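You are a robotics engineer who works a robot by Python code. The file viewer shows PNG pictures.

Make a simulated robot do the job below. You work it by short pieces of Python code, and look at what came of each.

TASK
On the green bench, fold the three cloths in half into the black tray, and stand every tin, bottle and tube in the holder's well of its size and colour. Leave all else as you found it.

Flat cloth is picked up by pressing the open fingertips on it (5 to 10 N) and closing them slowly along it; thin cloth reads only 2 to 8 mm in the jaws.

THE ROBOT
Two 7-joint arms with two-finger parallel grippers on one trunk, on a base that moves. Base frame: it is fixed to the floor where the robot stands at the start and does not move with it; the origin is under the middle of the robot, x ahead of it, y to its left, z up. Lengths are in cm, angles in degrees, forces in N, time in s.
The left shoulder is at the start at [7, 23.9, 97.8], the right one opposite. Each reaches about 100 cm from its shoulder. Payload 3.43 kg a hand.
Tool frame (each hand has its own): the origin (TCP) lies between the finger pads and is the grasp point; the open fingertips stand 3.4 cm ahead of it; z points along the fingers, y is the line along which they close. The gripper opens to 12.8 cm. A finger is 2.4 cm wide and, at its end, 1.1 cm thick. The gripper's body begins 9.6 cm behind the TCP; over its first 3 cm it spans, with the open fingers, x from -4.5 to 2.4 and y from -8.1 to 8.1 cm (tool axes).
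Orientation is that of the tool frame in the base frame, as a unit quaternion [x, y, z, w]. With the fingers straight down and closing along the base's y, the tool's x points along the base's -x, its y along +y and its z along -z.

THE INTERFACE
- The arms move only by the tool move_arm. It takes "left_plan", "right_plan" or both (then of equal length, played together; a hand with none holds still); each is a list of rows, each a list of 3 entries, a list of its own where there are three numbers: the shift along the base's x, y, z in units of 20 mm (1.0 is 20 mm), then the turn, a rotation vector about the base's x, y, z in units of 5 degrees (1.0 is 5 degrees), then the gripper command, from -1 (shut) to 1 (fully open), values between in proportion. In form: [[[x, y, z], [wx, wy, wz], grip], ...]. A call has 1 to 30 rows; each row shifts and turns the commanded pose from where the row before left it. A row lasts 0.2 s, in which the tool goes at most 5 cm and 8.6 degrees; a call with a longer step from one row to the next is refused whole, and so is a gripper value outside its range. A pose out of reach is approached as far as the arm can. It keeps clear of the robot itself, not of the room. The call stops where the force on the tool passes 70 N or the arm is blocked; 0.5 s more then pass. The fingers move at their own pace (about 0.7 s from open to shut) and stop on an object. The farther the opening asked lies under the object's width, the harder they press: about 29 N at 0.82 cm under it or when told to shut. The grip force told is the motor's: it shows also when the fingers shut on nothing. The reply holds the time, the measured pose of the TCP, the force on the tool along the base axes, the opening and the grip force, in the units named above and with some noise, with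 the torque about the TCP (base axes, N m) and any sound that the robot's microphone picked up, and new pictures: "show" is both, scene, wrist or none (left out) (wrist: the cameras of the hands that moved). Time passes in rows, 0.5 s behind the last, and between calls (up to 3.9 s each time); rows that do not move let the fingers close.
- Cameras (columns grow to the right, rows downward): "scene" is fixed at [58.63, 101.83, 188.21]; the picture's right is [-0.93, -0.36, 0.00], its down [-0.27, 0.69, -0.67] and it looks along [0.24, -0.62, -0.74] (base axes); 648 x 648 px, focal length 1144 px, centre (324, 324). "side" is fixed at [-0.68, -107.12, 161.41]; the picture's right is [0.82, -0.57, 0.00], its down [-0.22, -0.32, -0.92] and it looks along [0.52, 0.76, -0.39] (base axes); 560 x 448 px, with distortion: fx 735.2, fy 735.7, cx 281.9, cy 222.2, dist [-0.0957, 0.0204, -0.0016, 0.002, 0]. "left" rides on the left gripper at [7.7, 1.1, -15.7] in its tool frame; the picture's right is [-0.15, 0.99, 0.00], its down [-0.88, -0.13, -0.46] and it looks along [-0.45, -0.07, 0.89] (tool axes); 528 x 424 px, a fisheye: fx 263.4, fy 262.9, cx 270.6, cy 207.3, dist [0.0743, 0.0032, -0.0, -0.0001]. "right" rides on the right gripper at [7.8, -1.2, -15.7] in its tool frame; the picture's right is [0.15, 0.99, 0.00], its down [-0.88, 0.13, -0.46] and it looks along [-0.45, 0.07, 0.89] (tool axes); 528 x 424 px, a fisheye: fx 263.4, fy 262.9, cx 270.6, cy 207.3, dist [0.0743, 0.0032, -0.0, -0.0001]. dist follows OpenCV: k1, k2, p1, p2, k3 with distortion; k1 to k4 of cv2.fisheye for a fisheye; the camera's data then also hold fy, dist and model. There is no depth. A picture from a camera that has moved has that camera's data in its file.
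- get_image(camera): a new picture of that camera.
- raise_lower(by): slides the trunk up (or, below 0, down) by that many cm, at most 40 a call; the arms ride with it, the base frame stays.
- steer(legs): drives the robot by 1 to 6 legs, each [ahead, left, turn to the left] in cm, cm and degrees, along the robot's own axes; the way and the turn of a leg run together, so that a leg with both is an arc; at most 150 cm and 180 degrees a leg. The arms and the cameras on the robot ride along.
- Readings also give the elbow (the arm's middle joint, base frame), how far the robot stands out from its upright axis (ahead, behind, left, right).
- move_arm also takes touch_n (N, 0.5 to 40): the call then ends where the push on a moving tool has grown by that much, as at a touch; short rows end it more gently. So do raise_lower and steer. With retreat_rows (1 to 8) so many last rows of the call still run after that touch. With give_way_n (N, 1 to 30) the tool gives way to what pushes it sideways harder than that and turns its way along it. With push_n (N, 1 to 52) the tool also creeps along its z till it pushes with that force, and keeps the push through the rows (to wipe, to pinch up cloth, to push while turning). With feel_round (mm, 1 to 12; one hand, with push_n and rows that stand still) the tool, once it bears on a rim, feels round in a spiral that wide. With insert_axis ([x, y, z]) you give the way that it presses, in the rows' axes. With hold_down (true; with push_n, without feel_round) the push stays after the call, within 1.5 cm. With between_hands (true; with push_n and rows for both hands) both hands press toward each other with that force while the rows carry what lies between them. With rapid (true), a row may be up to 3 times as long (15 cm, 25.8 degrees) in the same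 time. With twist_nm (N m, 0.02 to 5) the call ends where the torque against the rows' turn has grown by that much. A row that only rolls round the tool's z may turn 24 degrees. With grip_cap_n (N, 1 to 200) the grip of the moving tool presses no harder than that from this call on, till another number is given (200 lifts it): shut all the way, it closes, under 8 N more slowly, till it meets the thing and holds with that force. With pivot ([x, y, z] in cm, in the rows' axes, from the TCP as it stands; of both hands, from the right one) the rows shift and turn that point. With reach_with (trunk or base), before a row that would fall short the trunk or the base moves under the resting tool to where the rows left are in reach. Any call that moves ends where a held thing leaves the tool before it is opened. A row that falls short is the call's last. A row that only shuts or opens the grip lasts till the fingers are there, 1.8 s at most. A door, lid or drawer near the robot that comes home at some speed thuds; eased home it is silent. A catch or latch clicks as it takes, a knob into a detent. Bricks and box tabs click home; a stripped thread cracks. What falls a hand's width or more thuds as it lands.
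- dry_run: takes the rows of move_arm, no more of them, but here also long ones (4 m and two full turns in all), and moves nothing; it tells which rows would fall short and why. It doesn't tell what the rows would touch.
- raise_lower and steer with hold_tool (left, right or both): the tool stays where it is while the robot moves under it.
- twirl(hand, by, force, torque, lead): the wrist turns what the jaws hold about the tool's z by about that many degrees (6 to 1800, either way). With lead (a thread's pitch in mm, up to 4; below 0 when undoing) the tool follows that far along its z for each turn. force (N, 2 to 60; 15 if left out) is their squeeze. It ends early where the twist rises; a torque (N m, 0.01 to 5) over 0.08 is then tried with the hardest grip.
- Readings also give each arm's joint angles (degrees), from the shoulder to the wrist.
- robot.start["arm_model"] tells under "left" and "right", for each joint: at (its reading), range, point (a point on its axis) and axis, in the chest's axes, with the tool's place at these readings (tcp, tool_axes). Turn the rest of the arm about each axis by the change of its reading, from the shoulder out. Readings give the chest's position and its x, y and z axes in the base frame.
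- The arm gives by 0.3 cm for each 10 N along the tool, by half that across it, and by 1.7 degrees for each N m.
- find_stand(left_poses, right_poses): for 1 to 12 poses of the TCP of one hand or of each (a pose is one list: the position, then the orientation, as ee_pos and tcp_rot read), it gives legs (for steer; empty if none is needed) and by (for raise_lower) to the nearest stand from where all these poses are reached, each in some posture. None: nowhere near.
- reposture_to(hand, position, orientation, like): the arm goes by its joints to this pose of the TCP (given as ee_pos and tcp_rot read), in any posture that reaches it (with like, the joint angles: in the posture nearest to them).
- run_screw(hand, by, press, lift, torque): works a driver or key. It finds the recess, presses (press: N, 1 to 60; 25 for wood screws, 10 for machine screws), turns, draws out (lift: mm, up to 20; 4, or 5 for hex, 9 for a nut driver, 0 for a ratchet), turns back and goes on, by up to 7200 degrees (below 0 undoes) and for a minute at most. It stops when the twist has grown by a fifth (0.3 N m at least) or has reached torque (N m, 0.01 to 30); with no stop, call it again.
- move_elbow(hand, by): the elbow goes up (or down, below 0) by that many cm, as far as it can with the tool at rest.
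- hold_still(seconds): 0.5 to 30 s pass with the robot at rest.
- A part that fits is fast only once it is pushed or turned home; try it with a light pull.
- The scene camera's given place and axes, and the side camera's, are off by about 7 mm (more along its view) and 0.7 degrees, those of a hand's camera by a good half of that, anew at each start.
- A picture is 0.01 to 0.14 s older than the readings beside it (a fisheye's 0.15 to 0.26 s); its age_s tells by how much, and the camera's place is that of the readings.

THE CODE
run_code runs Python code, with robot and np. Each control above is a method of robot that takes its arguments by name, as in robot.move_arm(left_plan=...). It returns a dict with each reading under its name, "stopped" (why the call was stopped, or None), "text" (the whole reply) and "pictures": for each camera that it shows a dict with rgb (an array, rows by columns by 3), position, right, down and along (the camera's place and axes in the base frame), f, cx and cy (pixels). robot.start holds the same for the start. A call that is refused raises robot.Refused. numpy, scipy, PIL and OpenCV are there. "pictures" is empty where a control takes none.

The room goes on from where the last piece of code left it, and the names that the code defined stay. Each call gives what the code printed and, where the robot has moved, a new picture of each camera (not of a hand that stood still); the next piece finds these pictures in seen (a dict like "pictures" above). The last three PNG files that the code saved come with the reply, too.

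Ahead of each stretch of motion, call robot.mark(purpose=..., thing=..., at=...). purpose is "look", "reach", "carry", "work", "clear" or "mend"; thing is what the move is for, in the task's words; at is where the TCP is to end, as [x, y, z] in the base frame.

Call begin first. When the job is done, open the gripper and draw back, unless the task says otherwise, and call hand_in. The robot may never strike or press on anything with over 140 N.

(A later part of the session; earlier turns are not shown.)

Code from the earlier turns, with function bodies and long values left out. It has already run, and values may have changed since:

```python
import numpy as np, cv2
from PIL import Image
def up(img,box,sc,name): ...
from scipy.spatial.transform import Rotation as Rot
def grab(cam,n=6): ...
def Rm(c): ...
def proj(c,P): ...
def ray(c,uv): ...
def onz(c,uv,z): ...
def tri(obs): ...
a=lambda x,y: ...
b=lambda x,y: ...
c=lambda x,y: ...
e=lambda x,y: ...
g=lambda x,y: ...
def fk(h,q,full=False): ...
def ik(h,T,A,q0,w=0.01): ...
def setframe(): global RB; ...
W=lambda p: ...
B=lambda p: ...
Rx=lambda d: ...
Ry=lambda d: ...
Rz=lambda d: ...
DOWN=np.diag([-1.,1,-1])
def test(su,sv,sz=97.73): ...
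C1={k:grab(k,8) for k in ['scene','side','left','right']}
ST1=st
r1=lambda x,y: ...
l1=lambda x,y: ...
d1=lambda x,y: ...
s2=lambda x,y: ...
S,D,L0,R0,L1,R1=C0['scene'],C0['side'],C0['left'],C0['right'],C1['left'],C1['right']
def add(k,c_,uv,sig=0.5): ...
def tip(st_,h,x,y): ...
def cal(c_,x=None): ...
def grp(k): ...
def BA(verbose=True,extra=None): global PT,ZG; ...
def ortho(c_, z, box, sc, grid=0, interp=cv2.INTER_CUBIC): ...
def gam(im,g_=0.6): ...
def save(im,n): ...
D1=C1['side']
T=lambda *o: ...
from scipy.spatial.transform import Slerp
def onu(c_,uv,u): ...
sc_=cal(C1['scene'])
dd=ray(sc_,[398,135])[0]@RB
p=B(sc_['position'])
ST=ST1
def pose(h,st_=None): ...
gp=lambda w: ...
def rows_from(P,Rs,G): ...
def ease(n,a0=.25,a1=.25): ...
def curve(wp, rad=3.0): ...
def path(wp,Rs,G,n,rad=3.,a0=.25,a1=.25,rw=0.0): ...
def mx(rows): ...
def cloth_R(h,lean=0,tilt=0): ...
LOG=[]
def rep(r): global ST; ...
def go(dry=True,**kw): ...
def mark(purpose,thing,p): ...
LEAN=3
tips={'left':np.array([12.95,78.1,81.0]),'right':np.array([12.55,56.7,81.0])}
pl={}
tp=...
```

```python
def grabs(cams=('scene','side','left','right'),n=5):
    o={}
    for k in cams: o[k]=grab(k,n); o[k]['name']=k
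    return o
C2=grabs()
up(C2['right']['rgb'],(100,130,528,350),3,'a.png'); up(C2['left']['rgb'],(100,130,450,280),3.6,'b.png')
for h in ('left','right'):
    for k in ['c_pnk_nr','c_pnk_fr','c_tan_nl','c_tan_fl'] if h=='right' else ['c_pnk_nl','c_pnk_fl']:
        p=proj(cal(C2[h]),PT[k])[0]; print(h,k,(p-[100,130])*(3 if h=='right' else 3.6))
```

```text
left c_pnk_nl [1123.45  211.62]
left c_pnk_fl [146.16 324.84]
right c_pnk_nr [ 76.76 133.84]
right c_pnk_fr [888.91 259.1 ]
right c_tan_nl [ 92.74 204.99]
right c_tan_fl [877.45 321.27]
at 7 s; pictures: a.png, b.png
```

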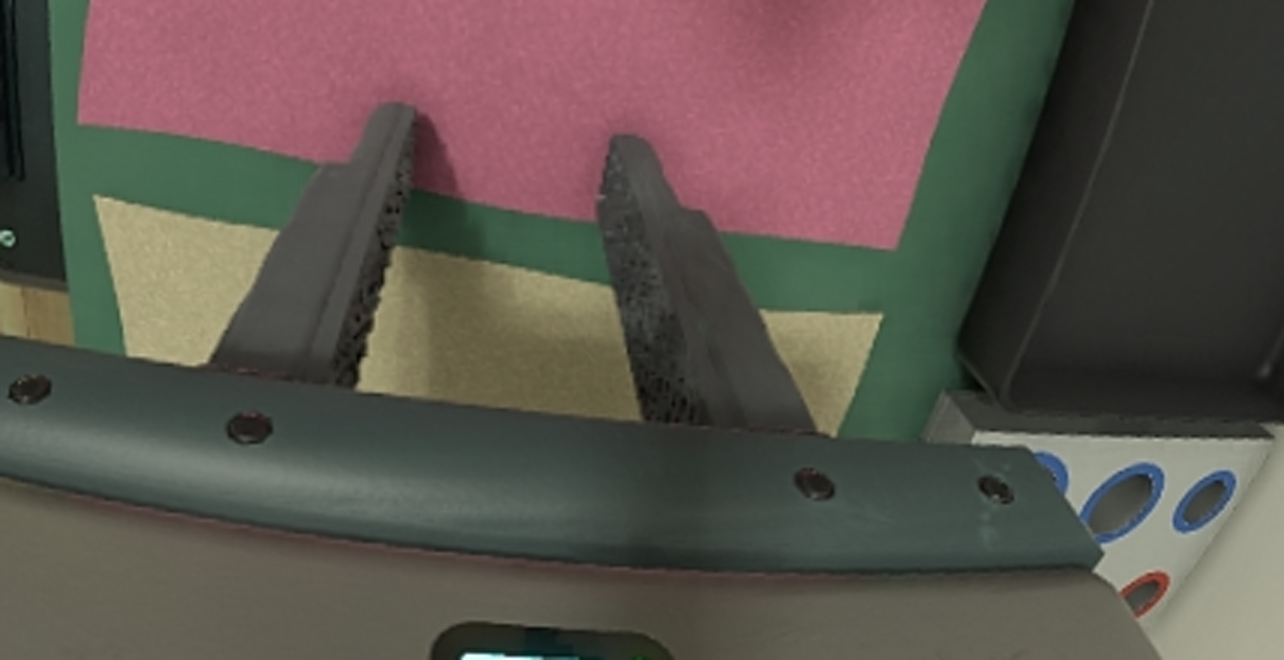

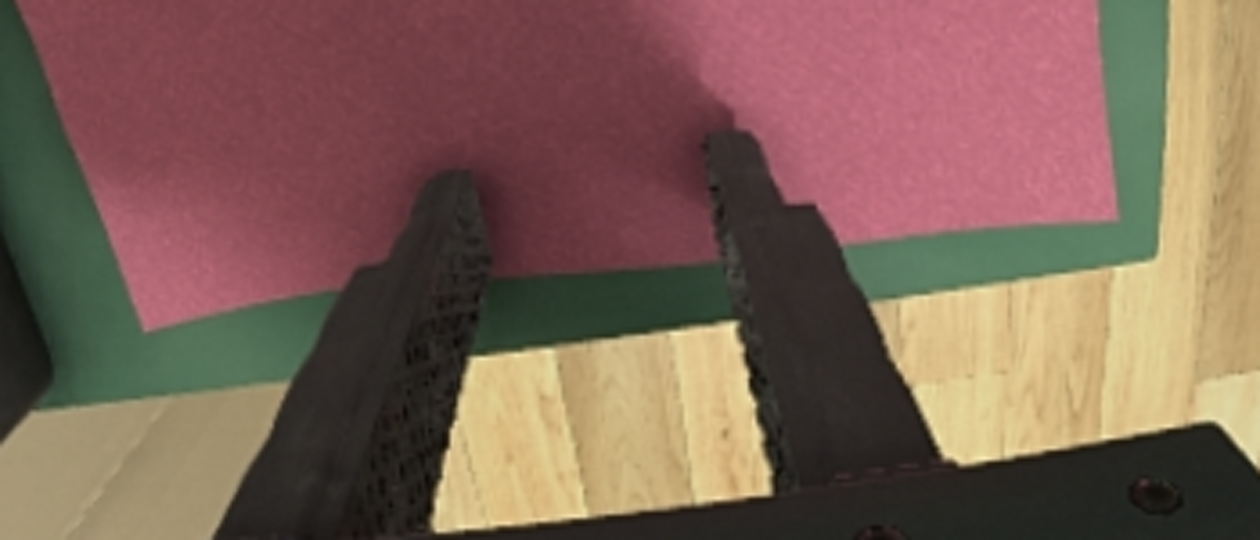

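```python
r2=lambda x,y:np.array([100+x/3,130+y/3]); l2=lambda x,y:np.array([100+x/3.6,130+y/3.6])
add('c_pnk_nr',C2['right'],r2(78,123)); add('c_pnk_fr',C2['right'],r2(896,250)); add('c_tan_nl',C2['right'],r2(93,194)); add('c_tan_fl',C2['right'],r2(883,314))
add('h_nl',C2['right'],r2(973,431)); add('h_fl',C2['right'],r2(1274,438)); add('h_fl',S,s2(20,637)); add('wb1',C2['right'],r2(1122,502)); add('wb0',C2['right'],r2(1204,501))
add('c_pnk_nl',C2['left'],l2(1119,219)); add('c_pnk_fl',C2['left'],l2(145,332))
BA(False)
for k in PT:
    if k.startswith('c_'): print(k,B(PT[k]))
still=lambda w,n=1:[[[0.,0.,0.],[0.,0.,0.],gp(w)] for i in range(n)]
mark('work','pink cloth',pose('right')[0]-[0,0,.9])
r=go(dry=False,left_plan=still(5,5),right_plan=still(5,5),push_n=7)
```

```text
rms 0.4885126184302969
scene [ 0.23  0.22  1.25 -0.2  -0.29  0.2 ] [0.35 0.34 0.23 0.14 0.15 0.1 ]
side [0.1  0.   0.11 0.39 0.21 0.06] [0.32 0.3  0.33 0.1  0.1  0.09]
left [ 0.34  0.02 -0.3   0.02 -0.1  -0.28] [0.08 0.1  0.12 0.12 0.09 0.07]
right [ 0.03  0.29 -0.29 -0.23 -0.05 -0.21] [0.08 0.09 0.12 0.14 0.09 0.07]
{'B': np.float64(88.17), 'N': np.float64(84.44), 'T': np.float64(88.69), 'cloth': np.float64(80.04), 'holder': np.float64(82.56)} [0.15 0.15 0.15 0.13 0.14]
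c_pur_fr [25.19  0.86 80.03]
c_pur_fl [25.55 25.7  80.03]
c_tan_fr [25.19 27.97 80.03]
c_pur_nr [ 0.13  1.59 80.08]
c_pur_nl [ 0.52 26.41 80.01]
c_tan_nr [ 0.01 28.67 79.99]
c_tan_nl [ 0.36 53.55 80.02]
c_tan_fl [25.52 52.91 80.08]
c_pnk_nr [-0.02 55.79 80.03]
c_pnk_fr [25.11 55.18 80.09]
c_pnk_fl [25.38 80.12 80.06]
c_pnk_nl [ 0.28 80.74 80.05]
t 8.6 stopped None
left tcp [13.01 78.23 83.52] tip [13.02 78.07 80.12] z [ 0.   -0.05 -1.  ] F [-0.08  1.58  6.9 ] gap 4.98 gf 0.1 q [130.6, 67.8, -122.3, 126.6, -73.5, 84.2, -36.1]
right tcp [12.65 56.49 83.55] tip [12.66 56.65 80.15] z [ 0.    0.05 -1.  ] F [ 0.86 -1.38  7.1 ] gap 5.02 gf 0.0 q [133.3, -8.4, -120.2, 102.7, -45.8, 50.9, -6.4]
  > left joints allow a turn about the tool's z of: [130.0, -210.0]
  > right joints allow a turn about the tool's z of: [60.0, -180.0]
at 9 s; pictures: scene, right, left, side
```

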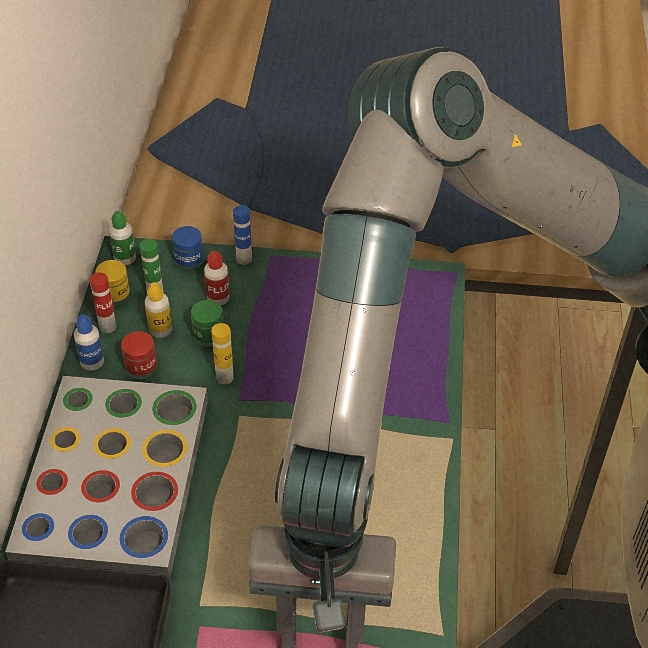

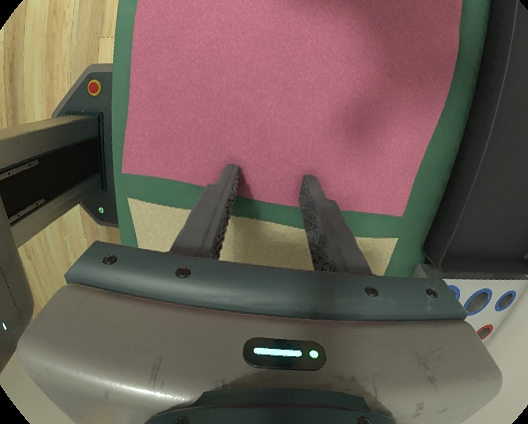

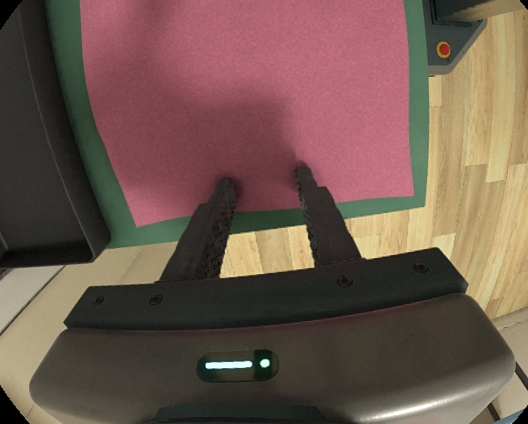

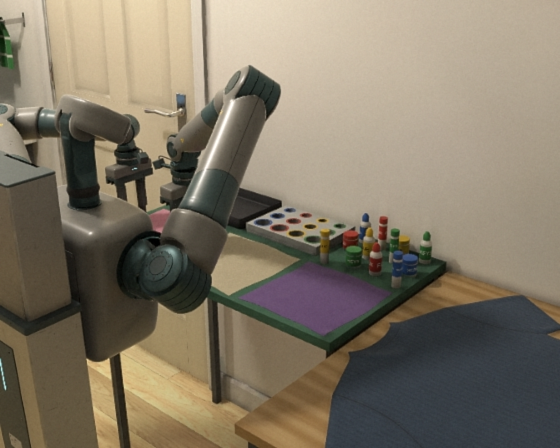

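```python
closing=[still(w)[0] for w in [4.5,4,3.5,3,2.5,2,1.5,1,0.5,0,0]]
mark('work','pink cloth',pose('right')[0])
r=go(dry=False,left_plan=closing,right_plan=closing,push_n=7)
```

```text
t 17.6 stopped None
left tcp [12.99 78.23 83.53] tip [13.   78.04 80.14] z [ 0.   -0.05 -1.  ] F [-0.28 -0.65  7.5 ] gap 0.19 gf 28.9 q [130.1, 68.3, -121.5, 126.7, -73.6, 84.2, -36.0]
right tcp [12.57 56.52 83.56] tip [12.58 56.7  80.16] z [ 0.    0.05 -1.  ] F [-0.42  0.74  6.7 ] gap 0.54 gf 4.8 q [133.2, -8.2, -120.1, 102.8, -45.9, 50.7, -6.3]
  > left joints allow a turn about the tool's z of: [130.0, -210.0]
  > right joints allow a turn about the tool's z of: [60.0, -180.0]
at 18 s; pictures: scene, right, left, side
```

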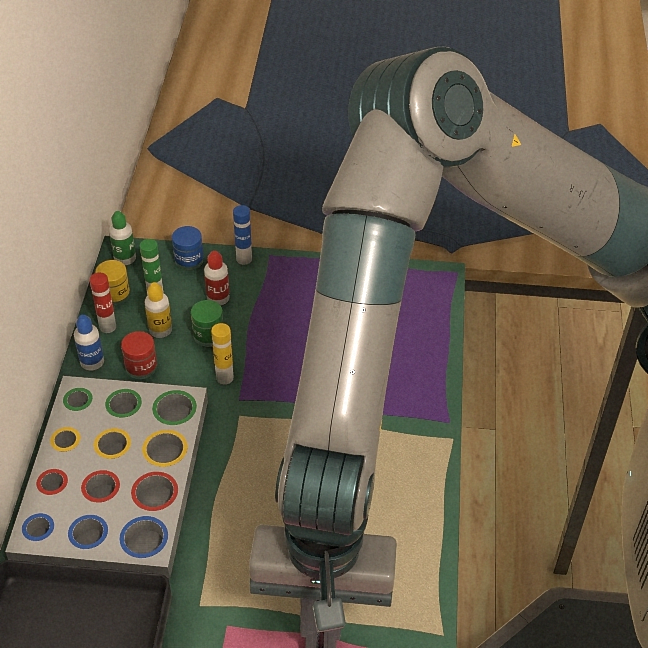

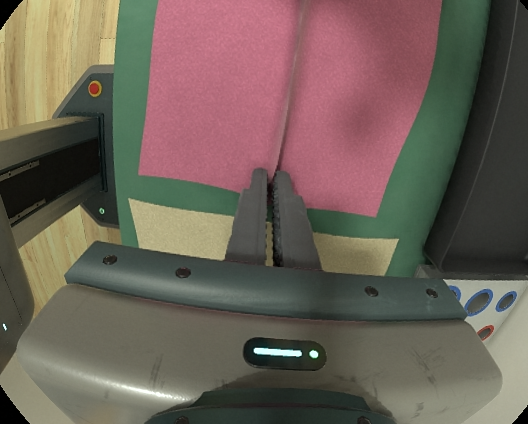

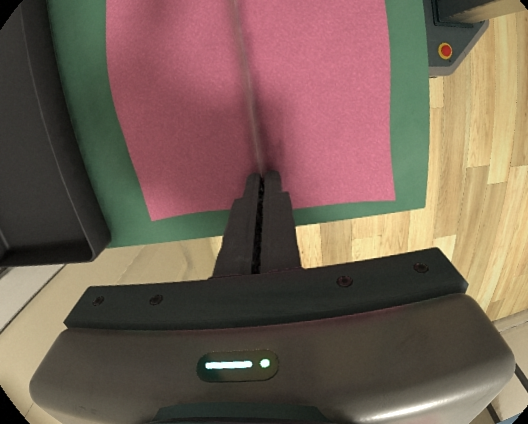

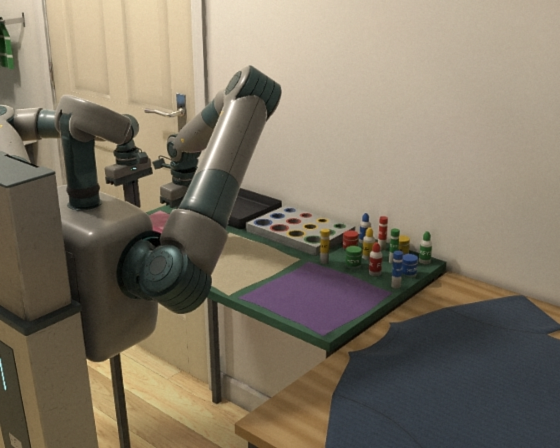

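```python
C3=grabs(('left','right','scene'),4)
a_=cv2.resize(gam(C3['right']['rgb'])[60:290,190:350],None,fx=4,fy=4,interpolation=cv2.INTER_CUBIC)
b_=cv2.resize(gam(C3['left']['rgb'])[60:290,180:340],None,fx=4,fy=4,interpolation=cv2.INTER_CUBIC)
save(np.hstack([a_,b_]),'a.png')
save(np.hstack([ortho(C3['left'],80.05,(-2,28,62,83),25,2),ortho(C3['right'],80.05,(-2,28,52,73),25,2)]),'b.png')
```

```text
at 18 s; pictures: a.png, b.png
```

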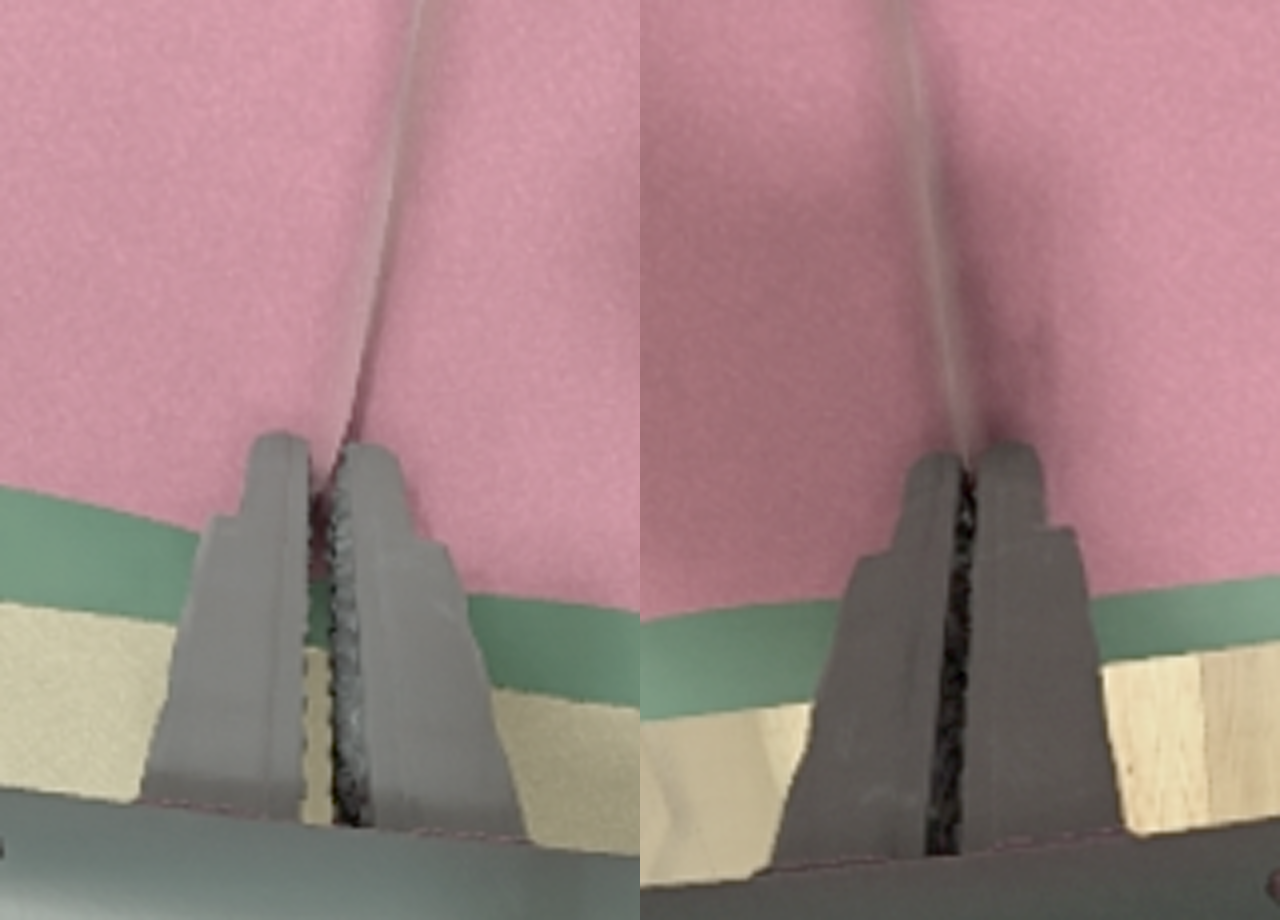

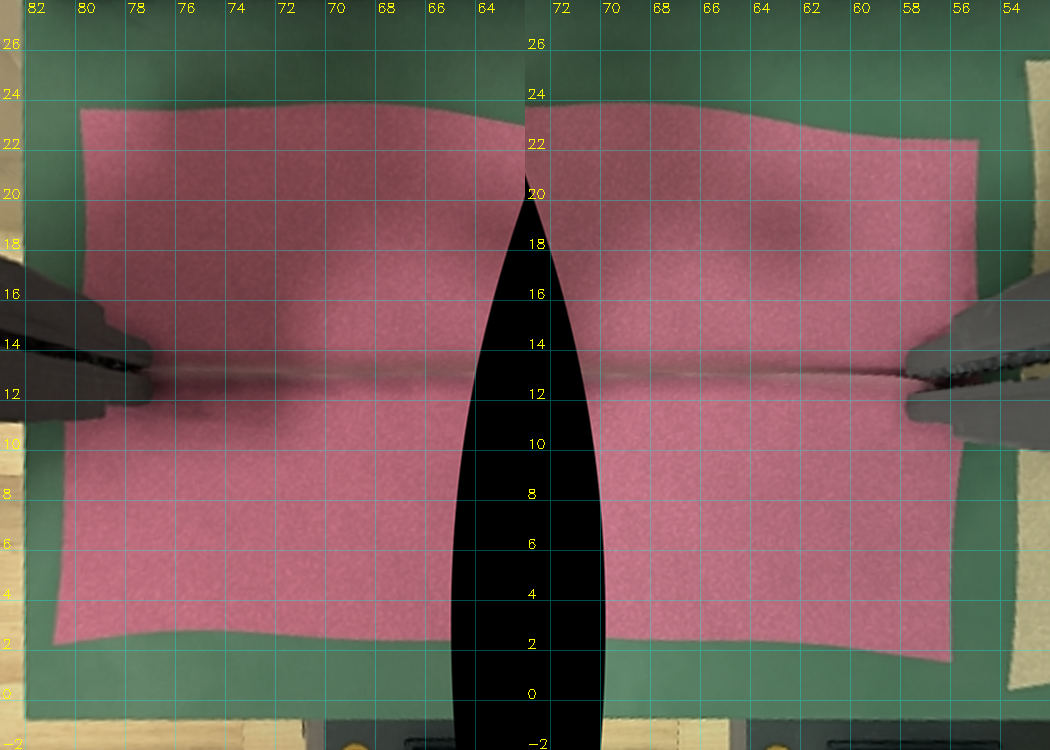

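```python
r=robot.hold_still(seconds=0.5); rep(r)
```

```text
t 18.1 stopped None
left tcp [13.   78.22 83.53] tip [13.01 78.04 80.13] z [ 0.   -0.05 -1.  ] F [-0.13  0.66  7.7 ] gap 0.19 gf 29.0 q [130.1, 68.2, -121.5, 126.7, -73.6, 84.3, -35.9]
right tcp [12.57 56.52 83.56] tip [12.58 56.7  80.16] z [ 0.    0.05 -1.  ] F [-0.86  0.65  7.1 ] gap 0.56 gf 4.7 q [133.2, -8.2, -120.1, 102.8, -45.9, 50.7, -6.3]
at 18 s; pictures: scene, side
```

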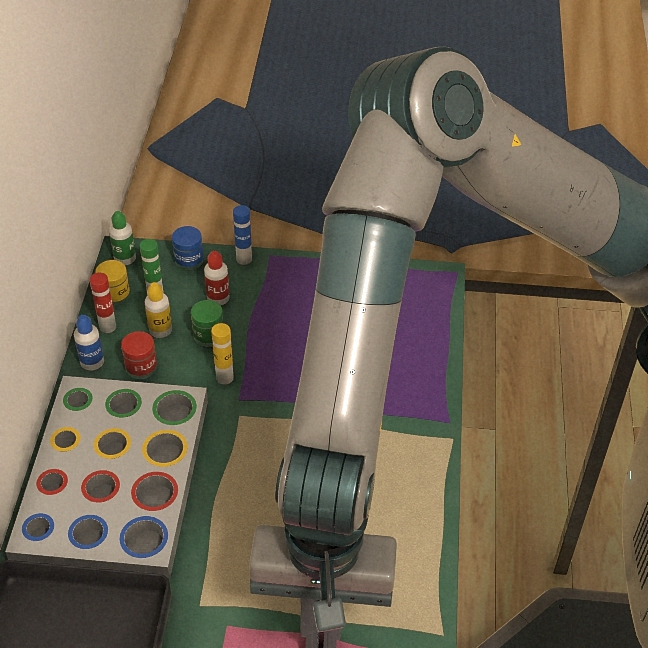

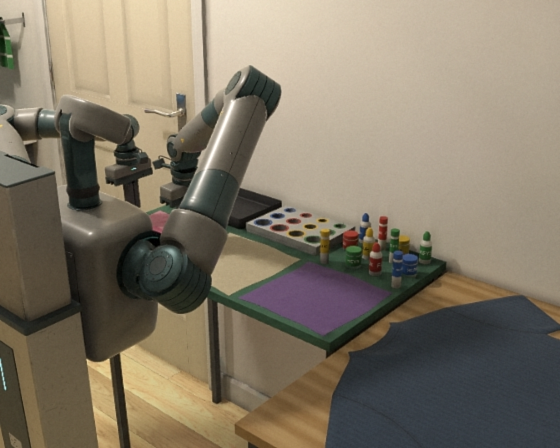

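```python
mark('work','pink cloth',pose('right')[0])
r=go(dry=False,right_plan=still(0,2),show='none')
```

```text
t 18.6 stopped None
left tcp [13.   78.22 83.53] tip [13.01 78.04 80.13] z [ 0.   -0.05 -1.  ] F [-0.45  0.64  7.8 ] gap 0.19 gf 29.3 q [130.1, 68.2, -121.5, 126.7, -73.6, 84.3, -35.9]
right tcp [12.57 56.52 83.56] tip [12.58 56.7  80.16] z [ 0.    0.05 -1.  ] F [-0.6   0.48  7.1 ] gap 0.56 gf 4.6 q [133.2, -8.2, -120.1, 102.8, -45.9, 50.7, -6.3]
  > right joints allow a turn about the tool's z of: [60.0, -180.0]
at 19 s; pictures: scene, side
```

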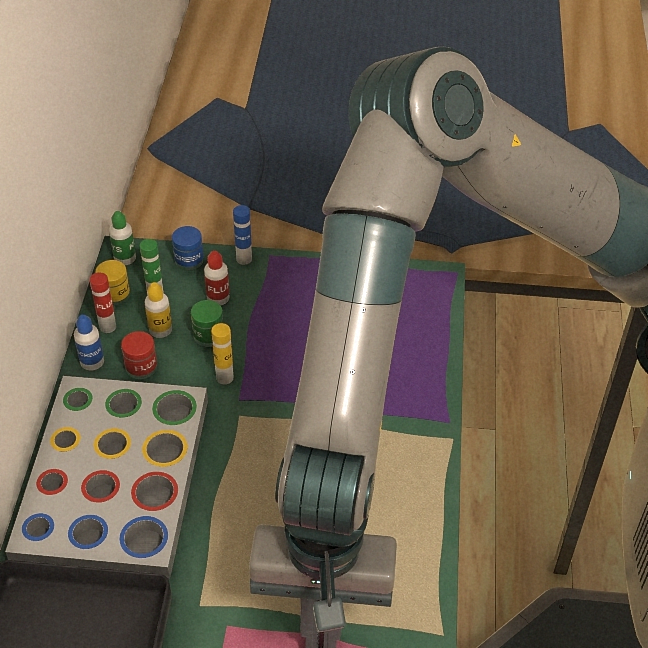

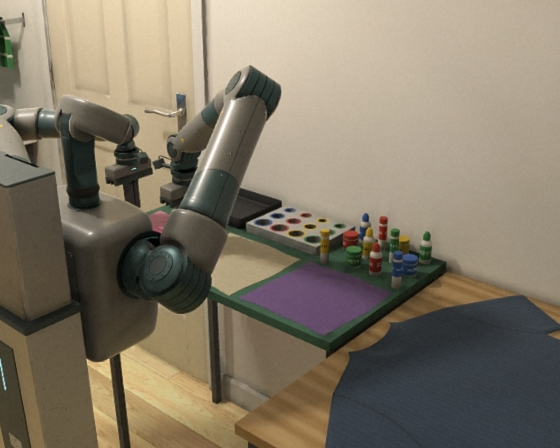

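```python
mark('work','pink cloth',pose('right')[0])
r=go(dry=False,right_plan=still(0,2),grip_cap_n=25,show='none')
```

```text
t 19.3 stopped None
left tcp [13.   78.22 83.53] tip [13.01 78.04 80.13] z [ 0.   -0.05 -1.  ] F [-0.54  0.67  7.6 ] gap 0.19 gf 29.1 q [130.1, 68.2, -121.5, 126.7, -73.6, 84.3, -35.9]
right tcp [12.57 56.55 83.56] tip [12.57 56.74 80.16] z [ 0.    0.05 -1.  ] F [-1.27  0.66  6.9 ] gap 0.19 gf 29.4 q [133.2, -8.2, -120.1, 102.8, -45.9, 50.7, -6.4]
  > right joints allow a turn about the tool's z of: [60.0, -180.0]
at 19 s; pictures: scene, right, side
```

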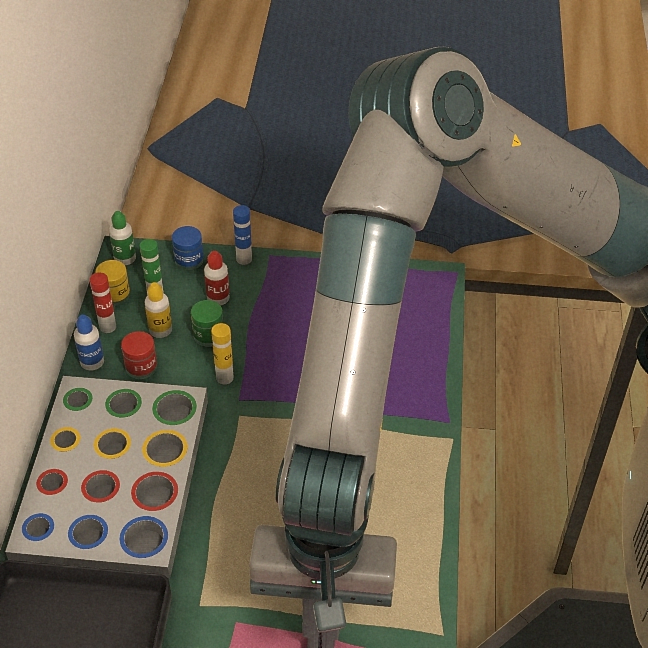

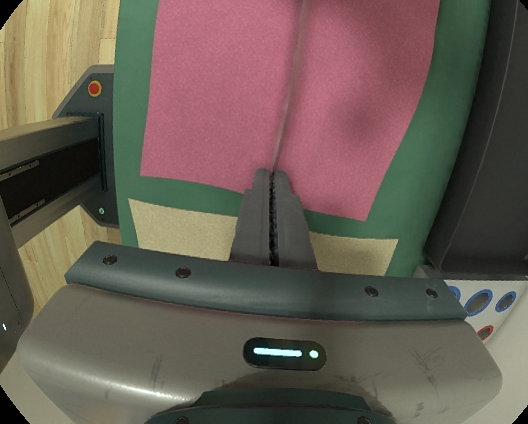

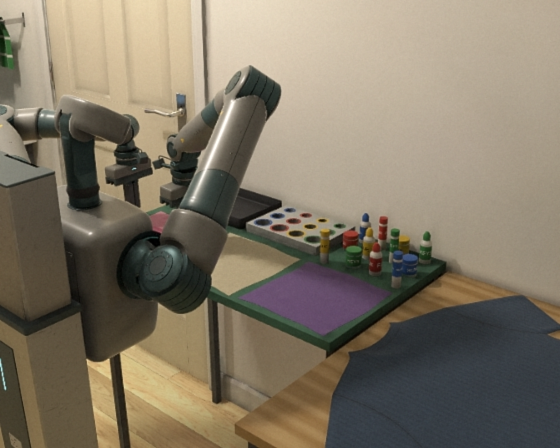

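```python
C3=grabs(('left','right'),4)
save(np.hstack([ortho(C3['left'],80.05,(-2,28,62,83),25,2),ortho(C3['right'],80.05,(-2,28,52,73),25,2)]),'b.png')
```

```text
at 19 s; pictures: b.png
```

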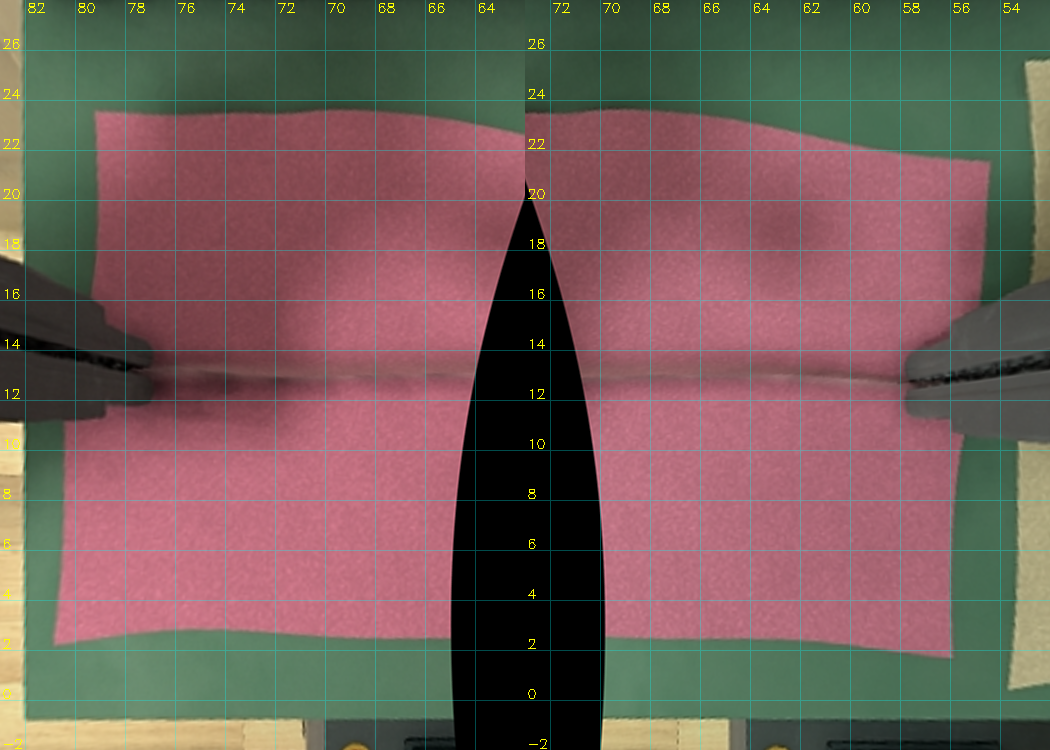

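```python
for r in LOG:
    for h in ('left','right'):
        p,R_=pose(h,r); print(r['time_s'],h,'F',np.array(r[h+'_ft_force'])@RB,'M',np.array(r[h+'_wrist_torque'])@RB,'y-axis tilt deg',round(np.degrees(R_[2,1]),2),'y',R_[:,1].round(3).tolist())
a_=cv2.resize(gam(C3['right']['rgb'])[60:290,190:350],None,fx=4,fy=4,interpolation=cv2.INTER_CUBIC)
sc3=grab('scene',4)
b_=cv2.resize(gam(sc3['rgb'])[418:648,230:390],None,fx=4,fy=4,interpolation=cv2.INTER_CUBIC)
save(np.hstack([a_,b_]),'a.png')
```

```text
7.3 left F [-0.1   0.03  0.3 ] M [-0.   -0.01  0.  ] y-axis tilt deg 0.23 y [-1.0, 0.001, 0.004]
7.3 right F [-0.2  -0.36  0.  ] M [ 0.07 -0.05  0.01] y-axis tilt deg 0.23 y [1.0, 0.002, 0.004]
8.6 left F [-0.08  1.58  6.9 ] M [0.15 0.05 0.  ] y-axis tilt deg -0.04 y [-1.0, 0.001, -0.001]
8.6 right F [ 0.86 -1.38  7.1 ] M [-0.11  0.07  0.06] y-axis tilt deg 0.21 y [1.0, 0.002, 0.004]
17.6 left F [-0.28 -0.65  7.5 ] M [0.1  0.12 0.01] y-axis tilt deg -0.22 y [-1.0, -0.004, -0.004]
17.6 right F [-0.42  0.74  6.7 ] M [-0.01 -0.03  0.03] y-axis tilt deg 0.09 y [1.0, 0.002, 0.002]
18.1 left F [-0.13  0.66  7.7 ] M [0.06 0.11 0.02] y-axis tilt deg -0.25 y [-1.0, -0.004, -0.004]
18.1 right F [-0.86  0.65  7.1 ] M [-0.05 -0.1   0.04] y-axis tilt deg 0.09 y [1.0, 0.002, 0.002]
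18.6 left F [-0.45  0.64  7.8 ] M [0.07 0.06 0.02] y-axis tilt deg -0.25 y [-1.0, -0.004, -0.004]
18.6 right F [-0.6   0.48  7.1 ] M [ 0.   -0.06  0.03] y-axis tilt deg 0.09 y [1.0, 0.002, 0.002]
19.3 left F [-0.54  0.67  7.6 ] M [0.03 0.02 0.01] y-axis tilt deg -0.25 y [-1.0, -0.002, -0.004]
19.3 right F [-1.27  0.66  6.9 ] M [-0.02 -0.03  0.06] y-axis tilt deg 0.1 y [1.0, 0.004, 0.002]
at 19 s; pictures: a.png
```

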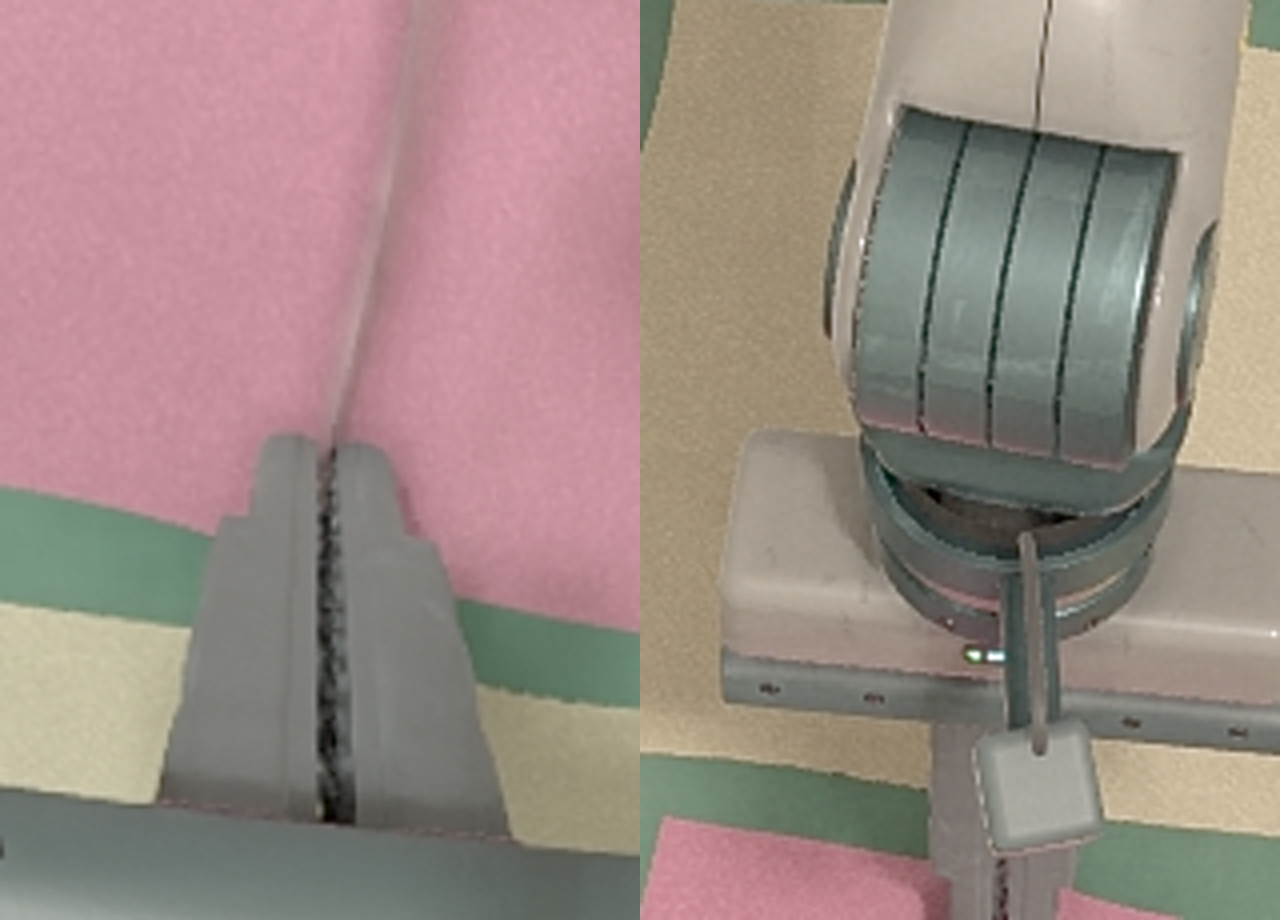

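```python
def rel(d,w,rot=(0,0,0)): return [[float(x) for x in RB@np.array(d,float)/2],[float(x) for x in RB@np.array(rot,float)/5],gp(w)]
mark('mend','pink cloth',pose('right')[0]+[-.9,0,.35])
r=go(dry=False,right_plan=[rel([0,0,.45],0),rel([-.3,0,.1],2.6),rel([-.6,0,0],2.6)],grip_cap_n=200,show='none')
C3=grabs(('left','right'),4)
save(np.hstack([ortho(C3['left'],80.05,(-2,28,62,83),25,2),ortho(C3['right'],80.05,(-2,28,52,73),25,2)]),'b.png')
```

```text
t 20.4 stopped None
left tcp [13.   78.22 83.53] tip [13.   78.04 80.13] z [ 0.   -0.05 -1.  ] F [-1.01  0.48  7.8 ] gap 0.19 gf 29.2 q [130.1, 68.2, -121.5, 126.7, -73.6, 84.3, -35.8]
right tcp [11.68 56.51 83.93] tip [11.68 56.69 80.53] z [-0.    0.05 -1.  ] F [ 0.26 -0.18  0.1 ] gap 2.59 gf 0.2 q [134.0, -8.1, -119.4, 104.0, -45.8, 50.6, -5.4]
  > right joints allow a turn about the tool's z of: [60.0, -180.0]
at 20 s; pictures: scene, right, side, b.png
```

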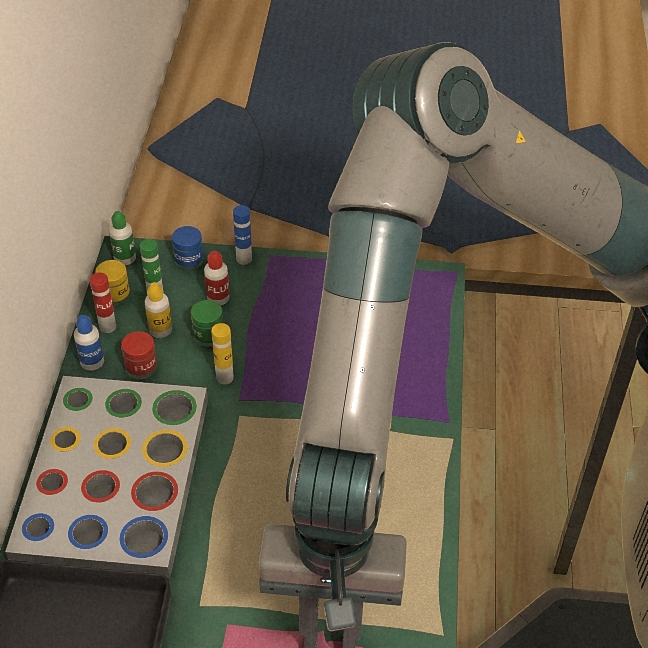

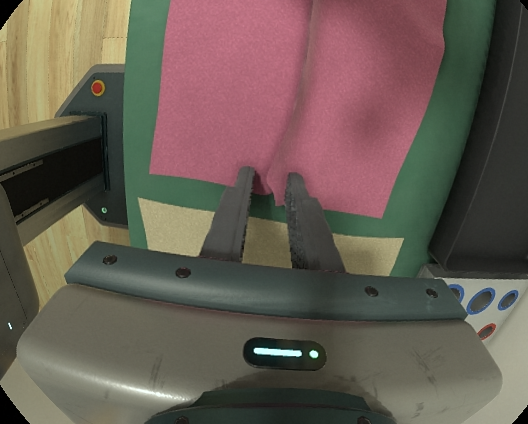

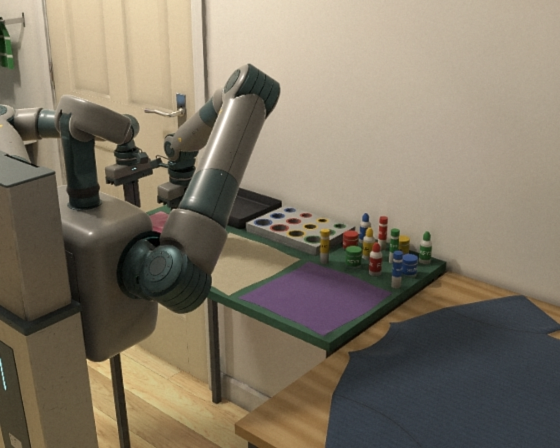

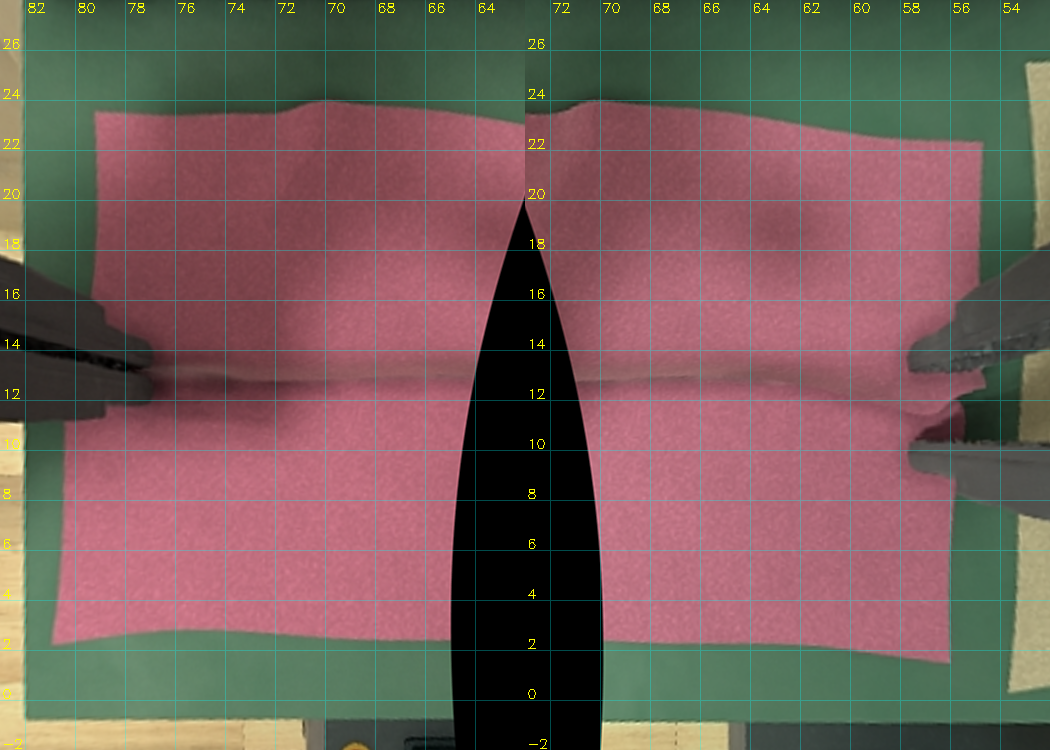

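```python
mark('mend','pink cloth',pose('right')[0]+[0,0,-.35])
r=go(dry=False,right_plan=still(2.6,3)+still(1.8)+still(0,2),push_n=6,show='none')
C3=grabs(('left','right'),4)
save(np.hstack([ortho(C3['left'],80.05,(-2,28,62,83),25,2),ortho(C3['right'],80.05,(-2,28,52,73),25,2)]),'b.png')
```

```text
t 22.1 stopped None
left tcp [13.   78.22 83.52] tip [13.01 78.04 80.12] z [ 0.   -0.05 -1.  ] F [-0.69  0.5   8.7 ] gap 0.19 gf 29.0 q [130.1, 68.2, -121.5, 126.7, -73.6, 84.3, -35.9]
right tcp [11.74 56.56 83.55] tip [11.75 56.73 80.15] z [ 0.    0.05 -1.  ] F [ 0.29 -0.08  5.  ] gap 0.21 gf 20.5 q [133.8, -8.6, -119.7, 103.8, -46.1, 50.5, -5.2]
  > right joints allow a turn about the tool's z of: [60.0, -180.0]
at 22 s; pictures: scene, right, side, b.png
```

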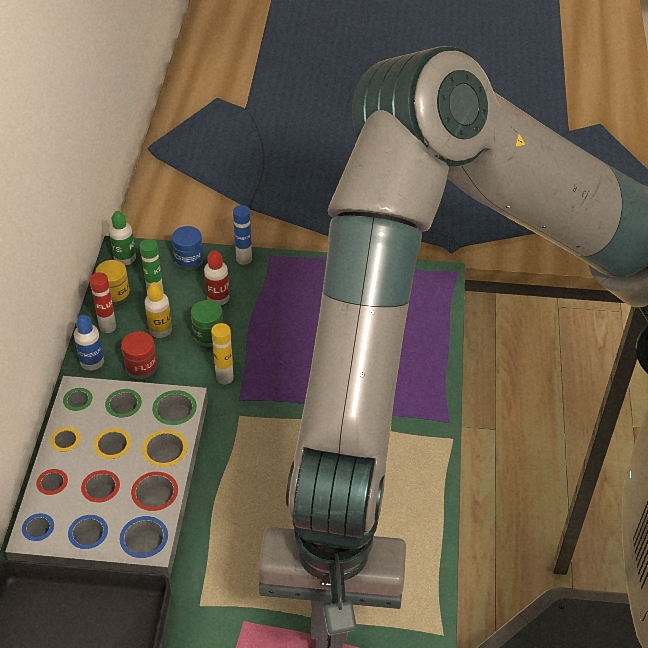

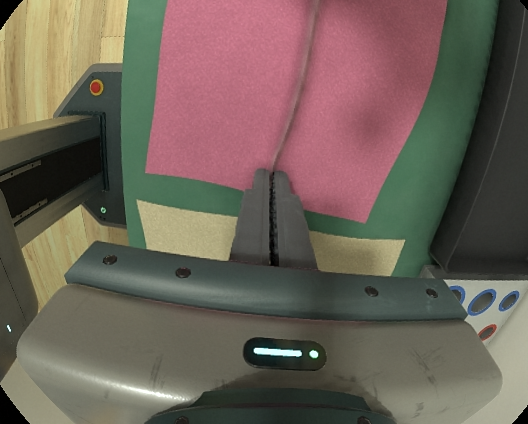

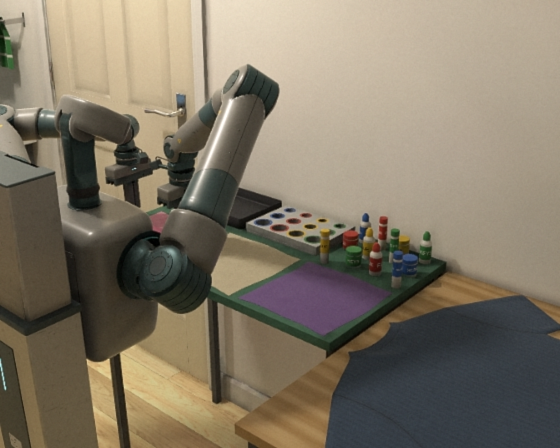

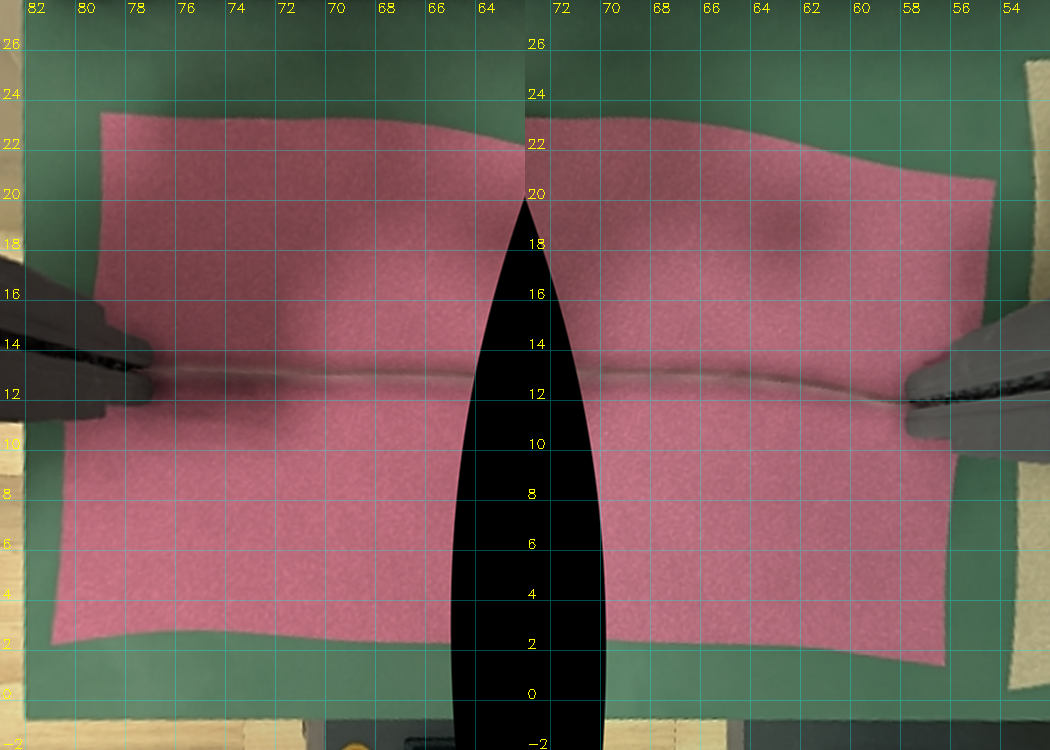

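```python
def tipof(h): p,R_=pose(h); return p+R_[:,2]*3.4
def tip_path(h,wp,Rs,G,n,**k):
    P,RR,GG=path([tipof(h)]+list(wp),[pose(h)[1]]+list(Rs),G,n,**k)
    return rows_from(P-RR[:,:,2]*3.4,RR,GG)
pl={}
for h,v,dz in(('left',76.6,0),('right',55.3,-.6)):
    t0=tipof(h); z=96+dz
    pl[h+'_plan']=tip_path(h,[[t0[0],t0[1],z+1],[43,v,z]],[cloth_R(h,LEAN,5),cloth_R(h,LEAN,32)],[0,0,0],22,rad=8); print(mx(pl[h+'_plan']))
mark('carry','pink cloth',np.array([43,55.3,95.4])-cloth_R('right',LEAN,32)[:,2]*3.4)
r=go(**pl)
```

```text
(np.float64(2.36), np.float64(3.17))
(np.float64(2.39), np.float64(3.1))
t 27.0 stopped None
left tcp [41.21 76.85 98.61] tip [42.99 76.67 95.72] z [ 0.53 -0.05 -0.85] F [-0.63 -0.03 -0.1 ] gap 0.19 gf 28.8 q [126.6, 49.0, -113.2, 91.2, -84.8, 68.4, -49.7]
right tcp [41.2  55.11 98.01] tip [42.99 55.3  95.12] z [ 0.53  0.06 -0.85] F [ 0.1  -0.03  1.1 ] gap 0.19 gf 20.1 q [130.3, -8.0, -124.0, 68.3, -65.5, 58.4, -22.8]
  > left joints allow a turn about the tool's z of: [120.0, -220.0]
  > right joints allow a turn about the tool's z of: [130.0, -150.0]
at 27 s; pictures: scene, right, left, side
```

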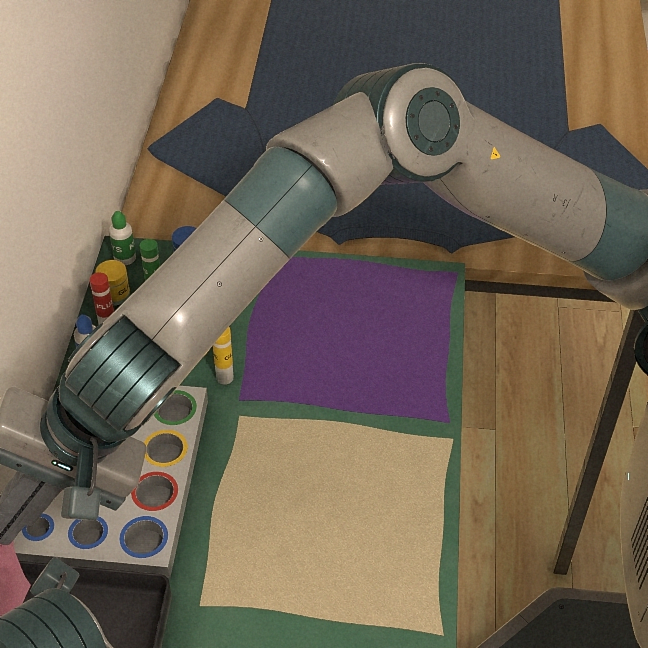

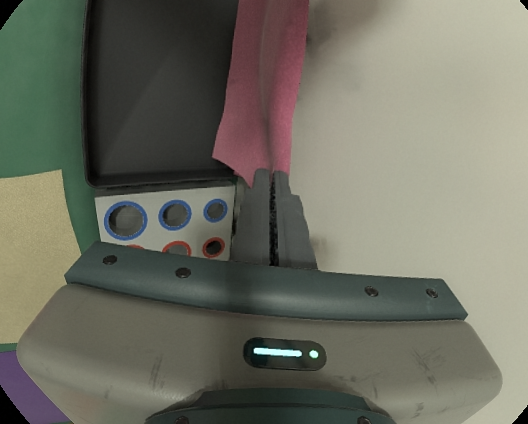

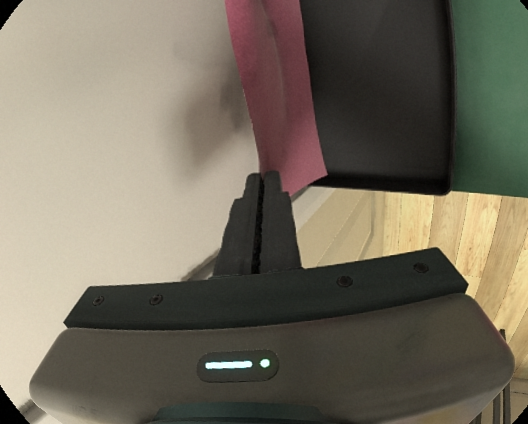

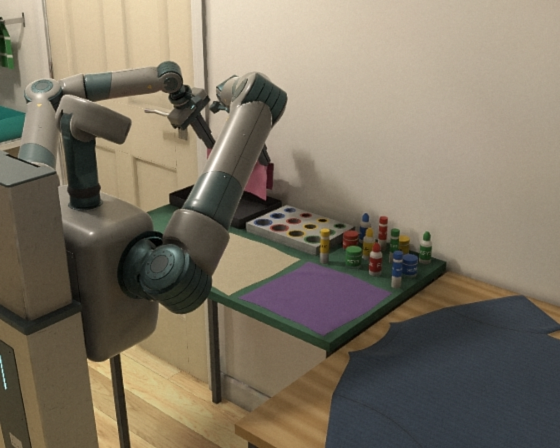

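```python
C4=grabs(n=5)
def crop(im,box,sc,g_=1):
    x0,y0,x1,y1=box; return cv2.resize(gam(im[y0:y1,x0:x1],g_),None,fx=sc,fy=sc,interpolation=cv2.INTER_CUBIC)
save(np.hstack([crop(C4['right']['rgb'],(170,0,330,270),4,.7),crop(C4['left']['rgb'],(200,0,360,270),4,.7)]),'a.png')
save(np.hstack([crop(C4['side']['rgb'],(190,130,300,240),7,.7),crop(C4['scene']['rgb'],(0,538,70,648),7,.7)]),'b.png')
up(C4['right']['rgb'],(80,160,250,270),7,'c.png')
```

```text
at 28 s; pictures: a.png, b.png, c.png
```

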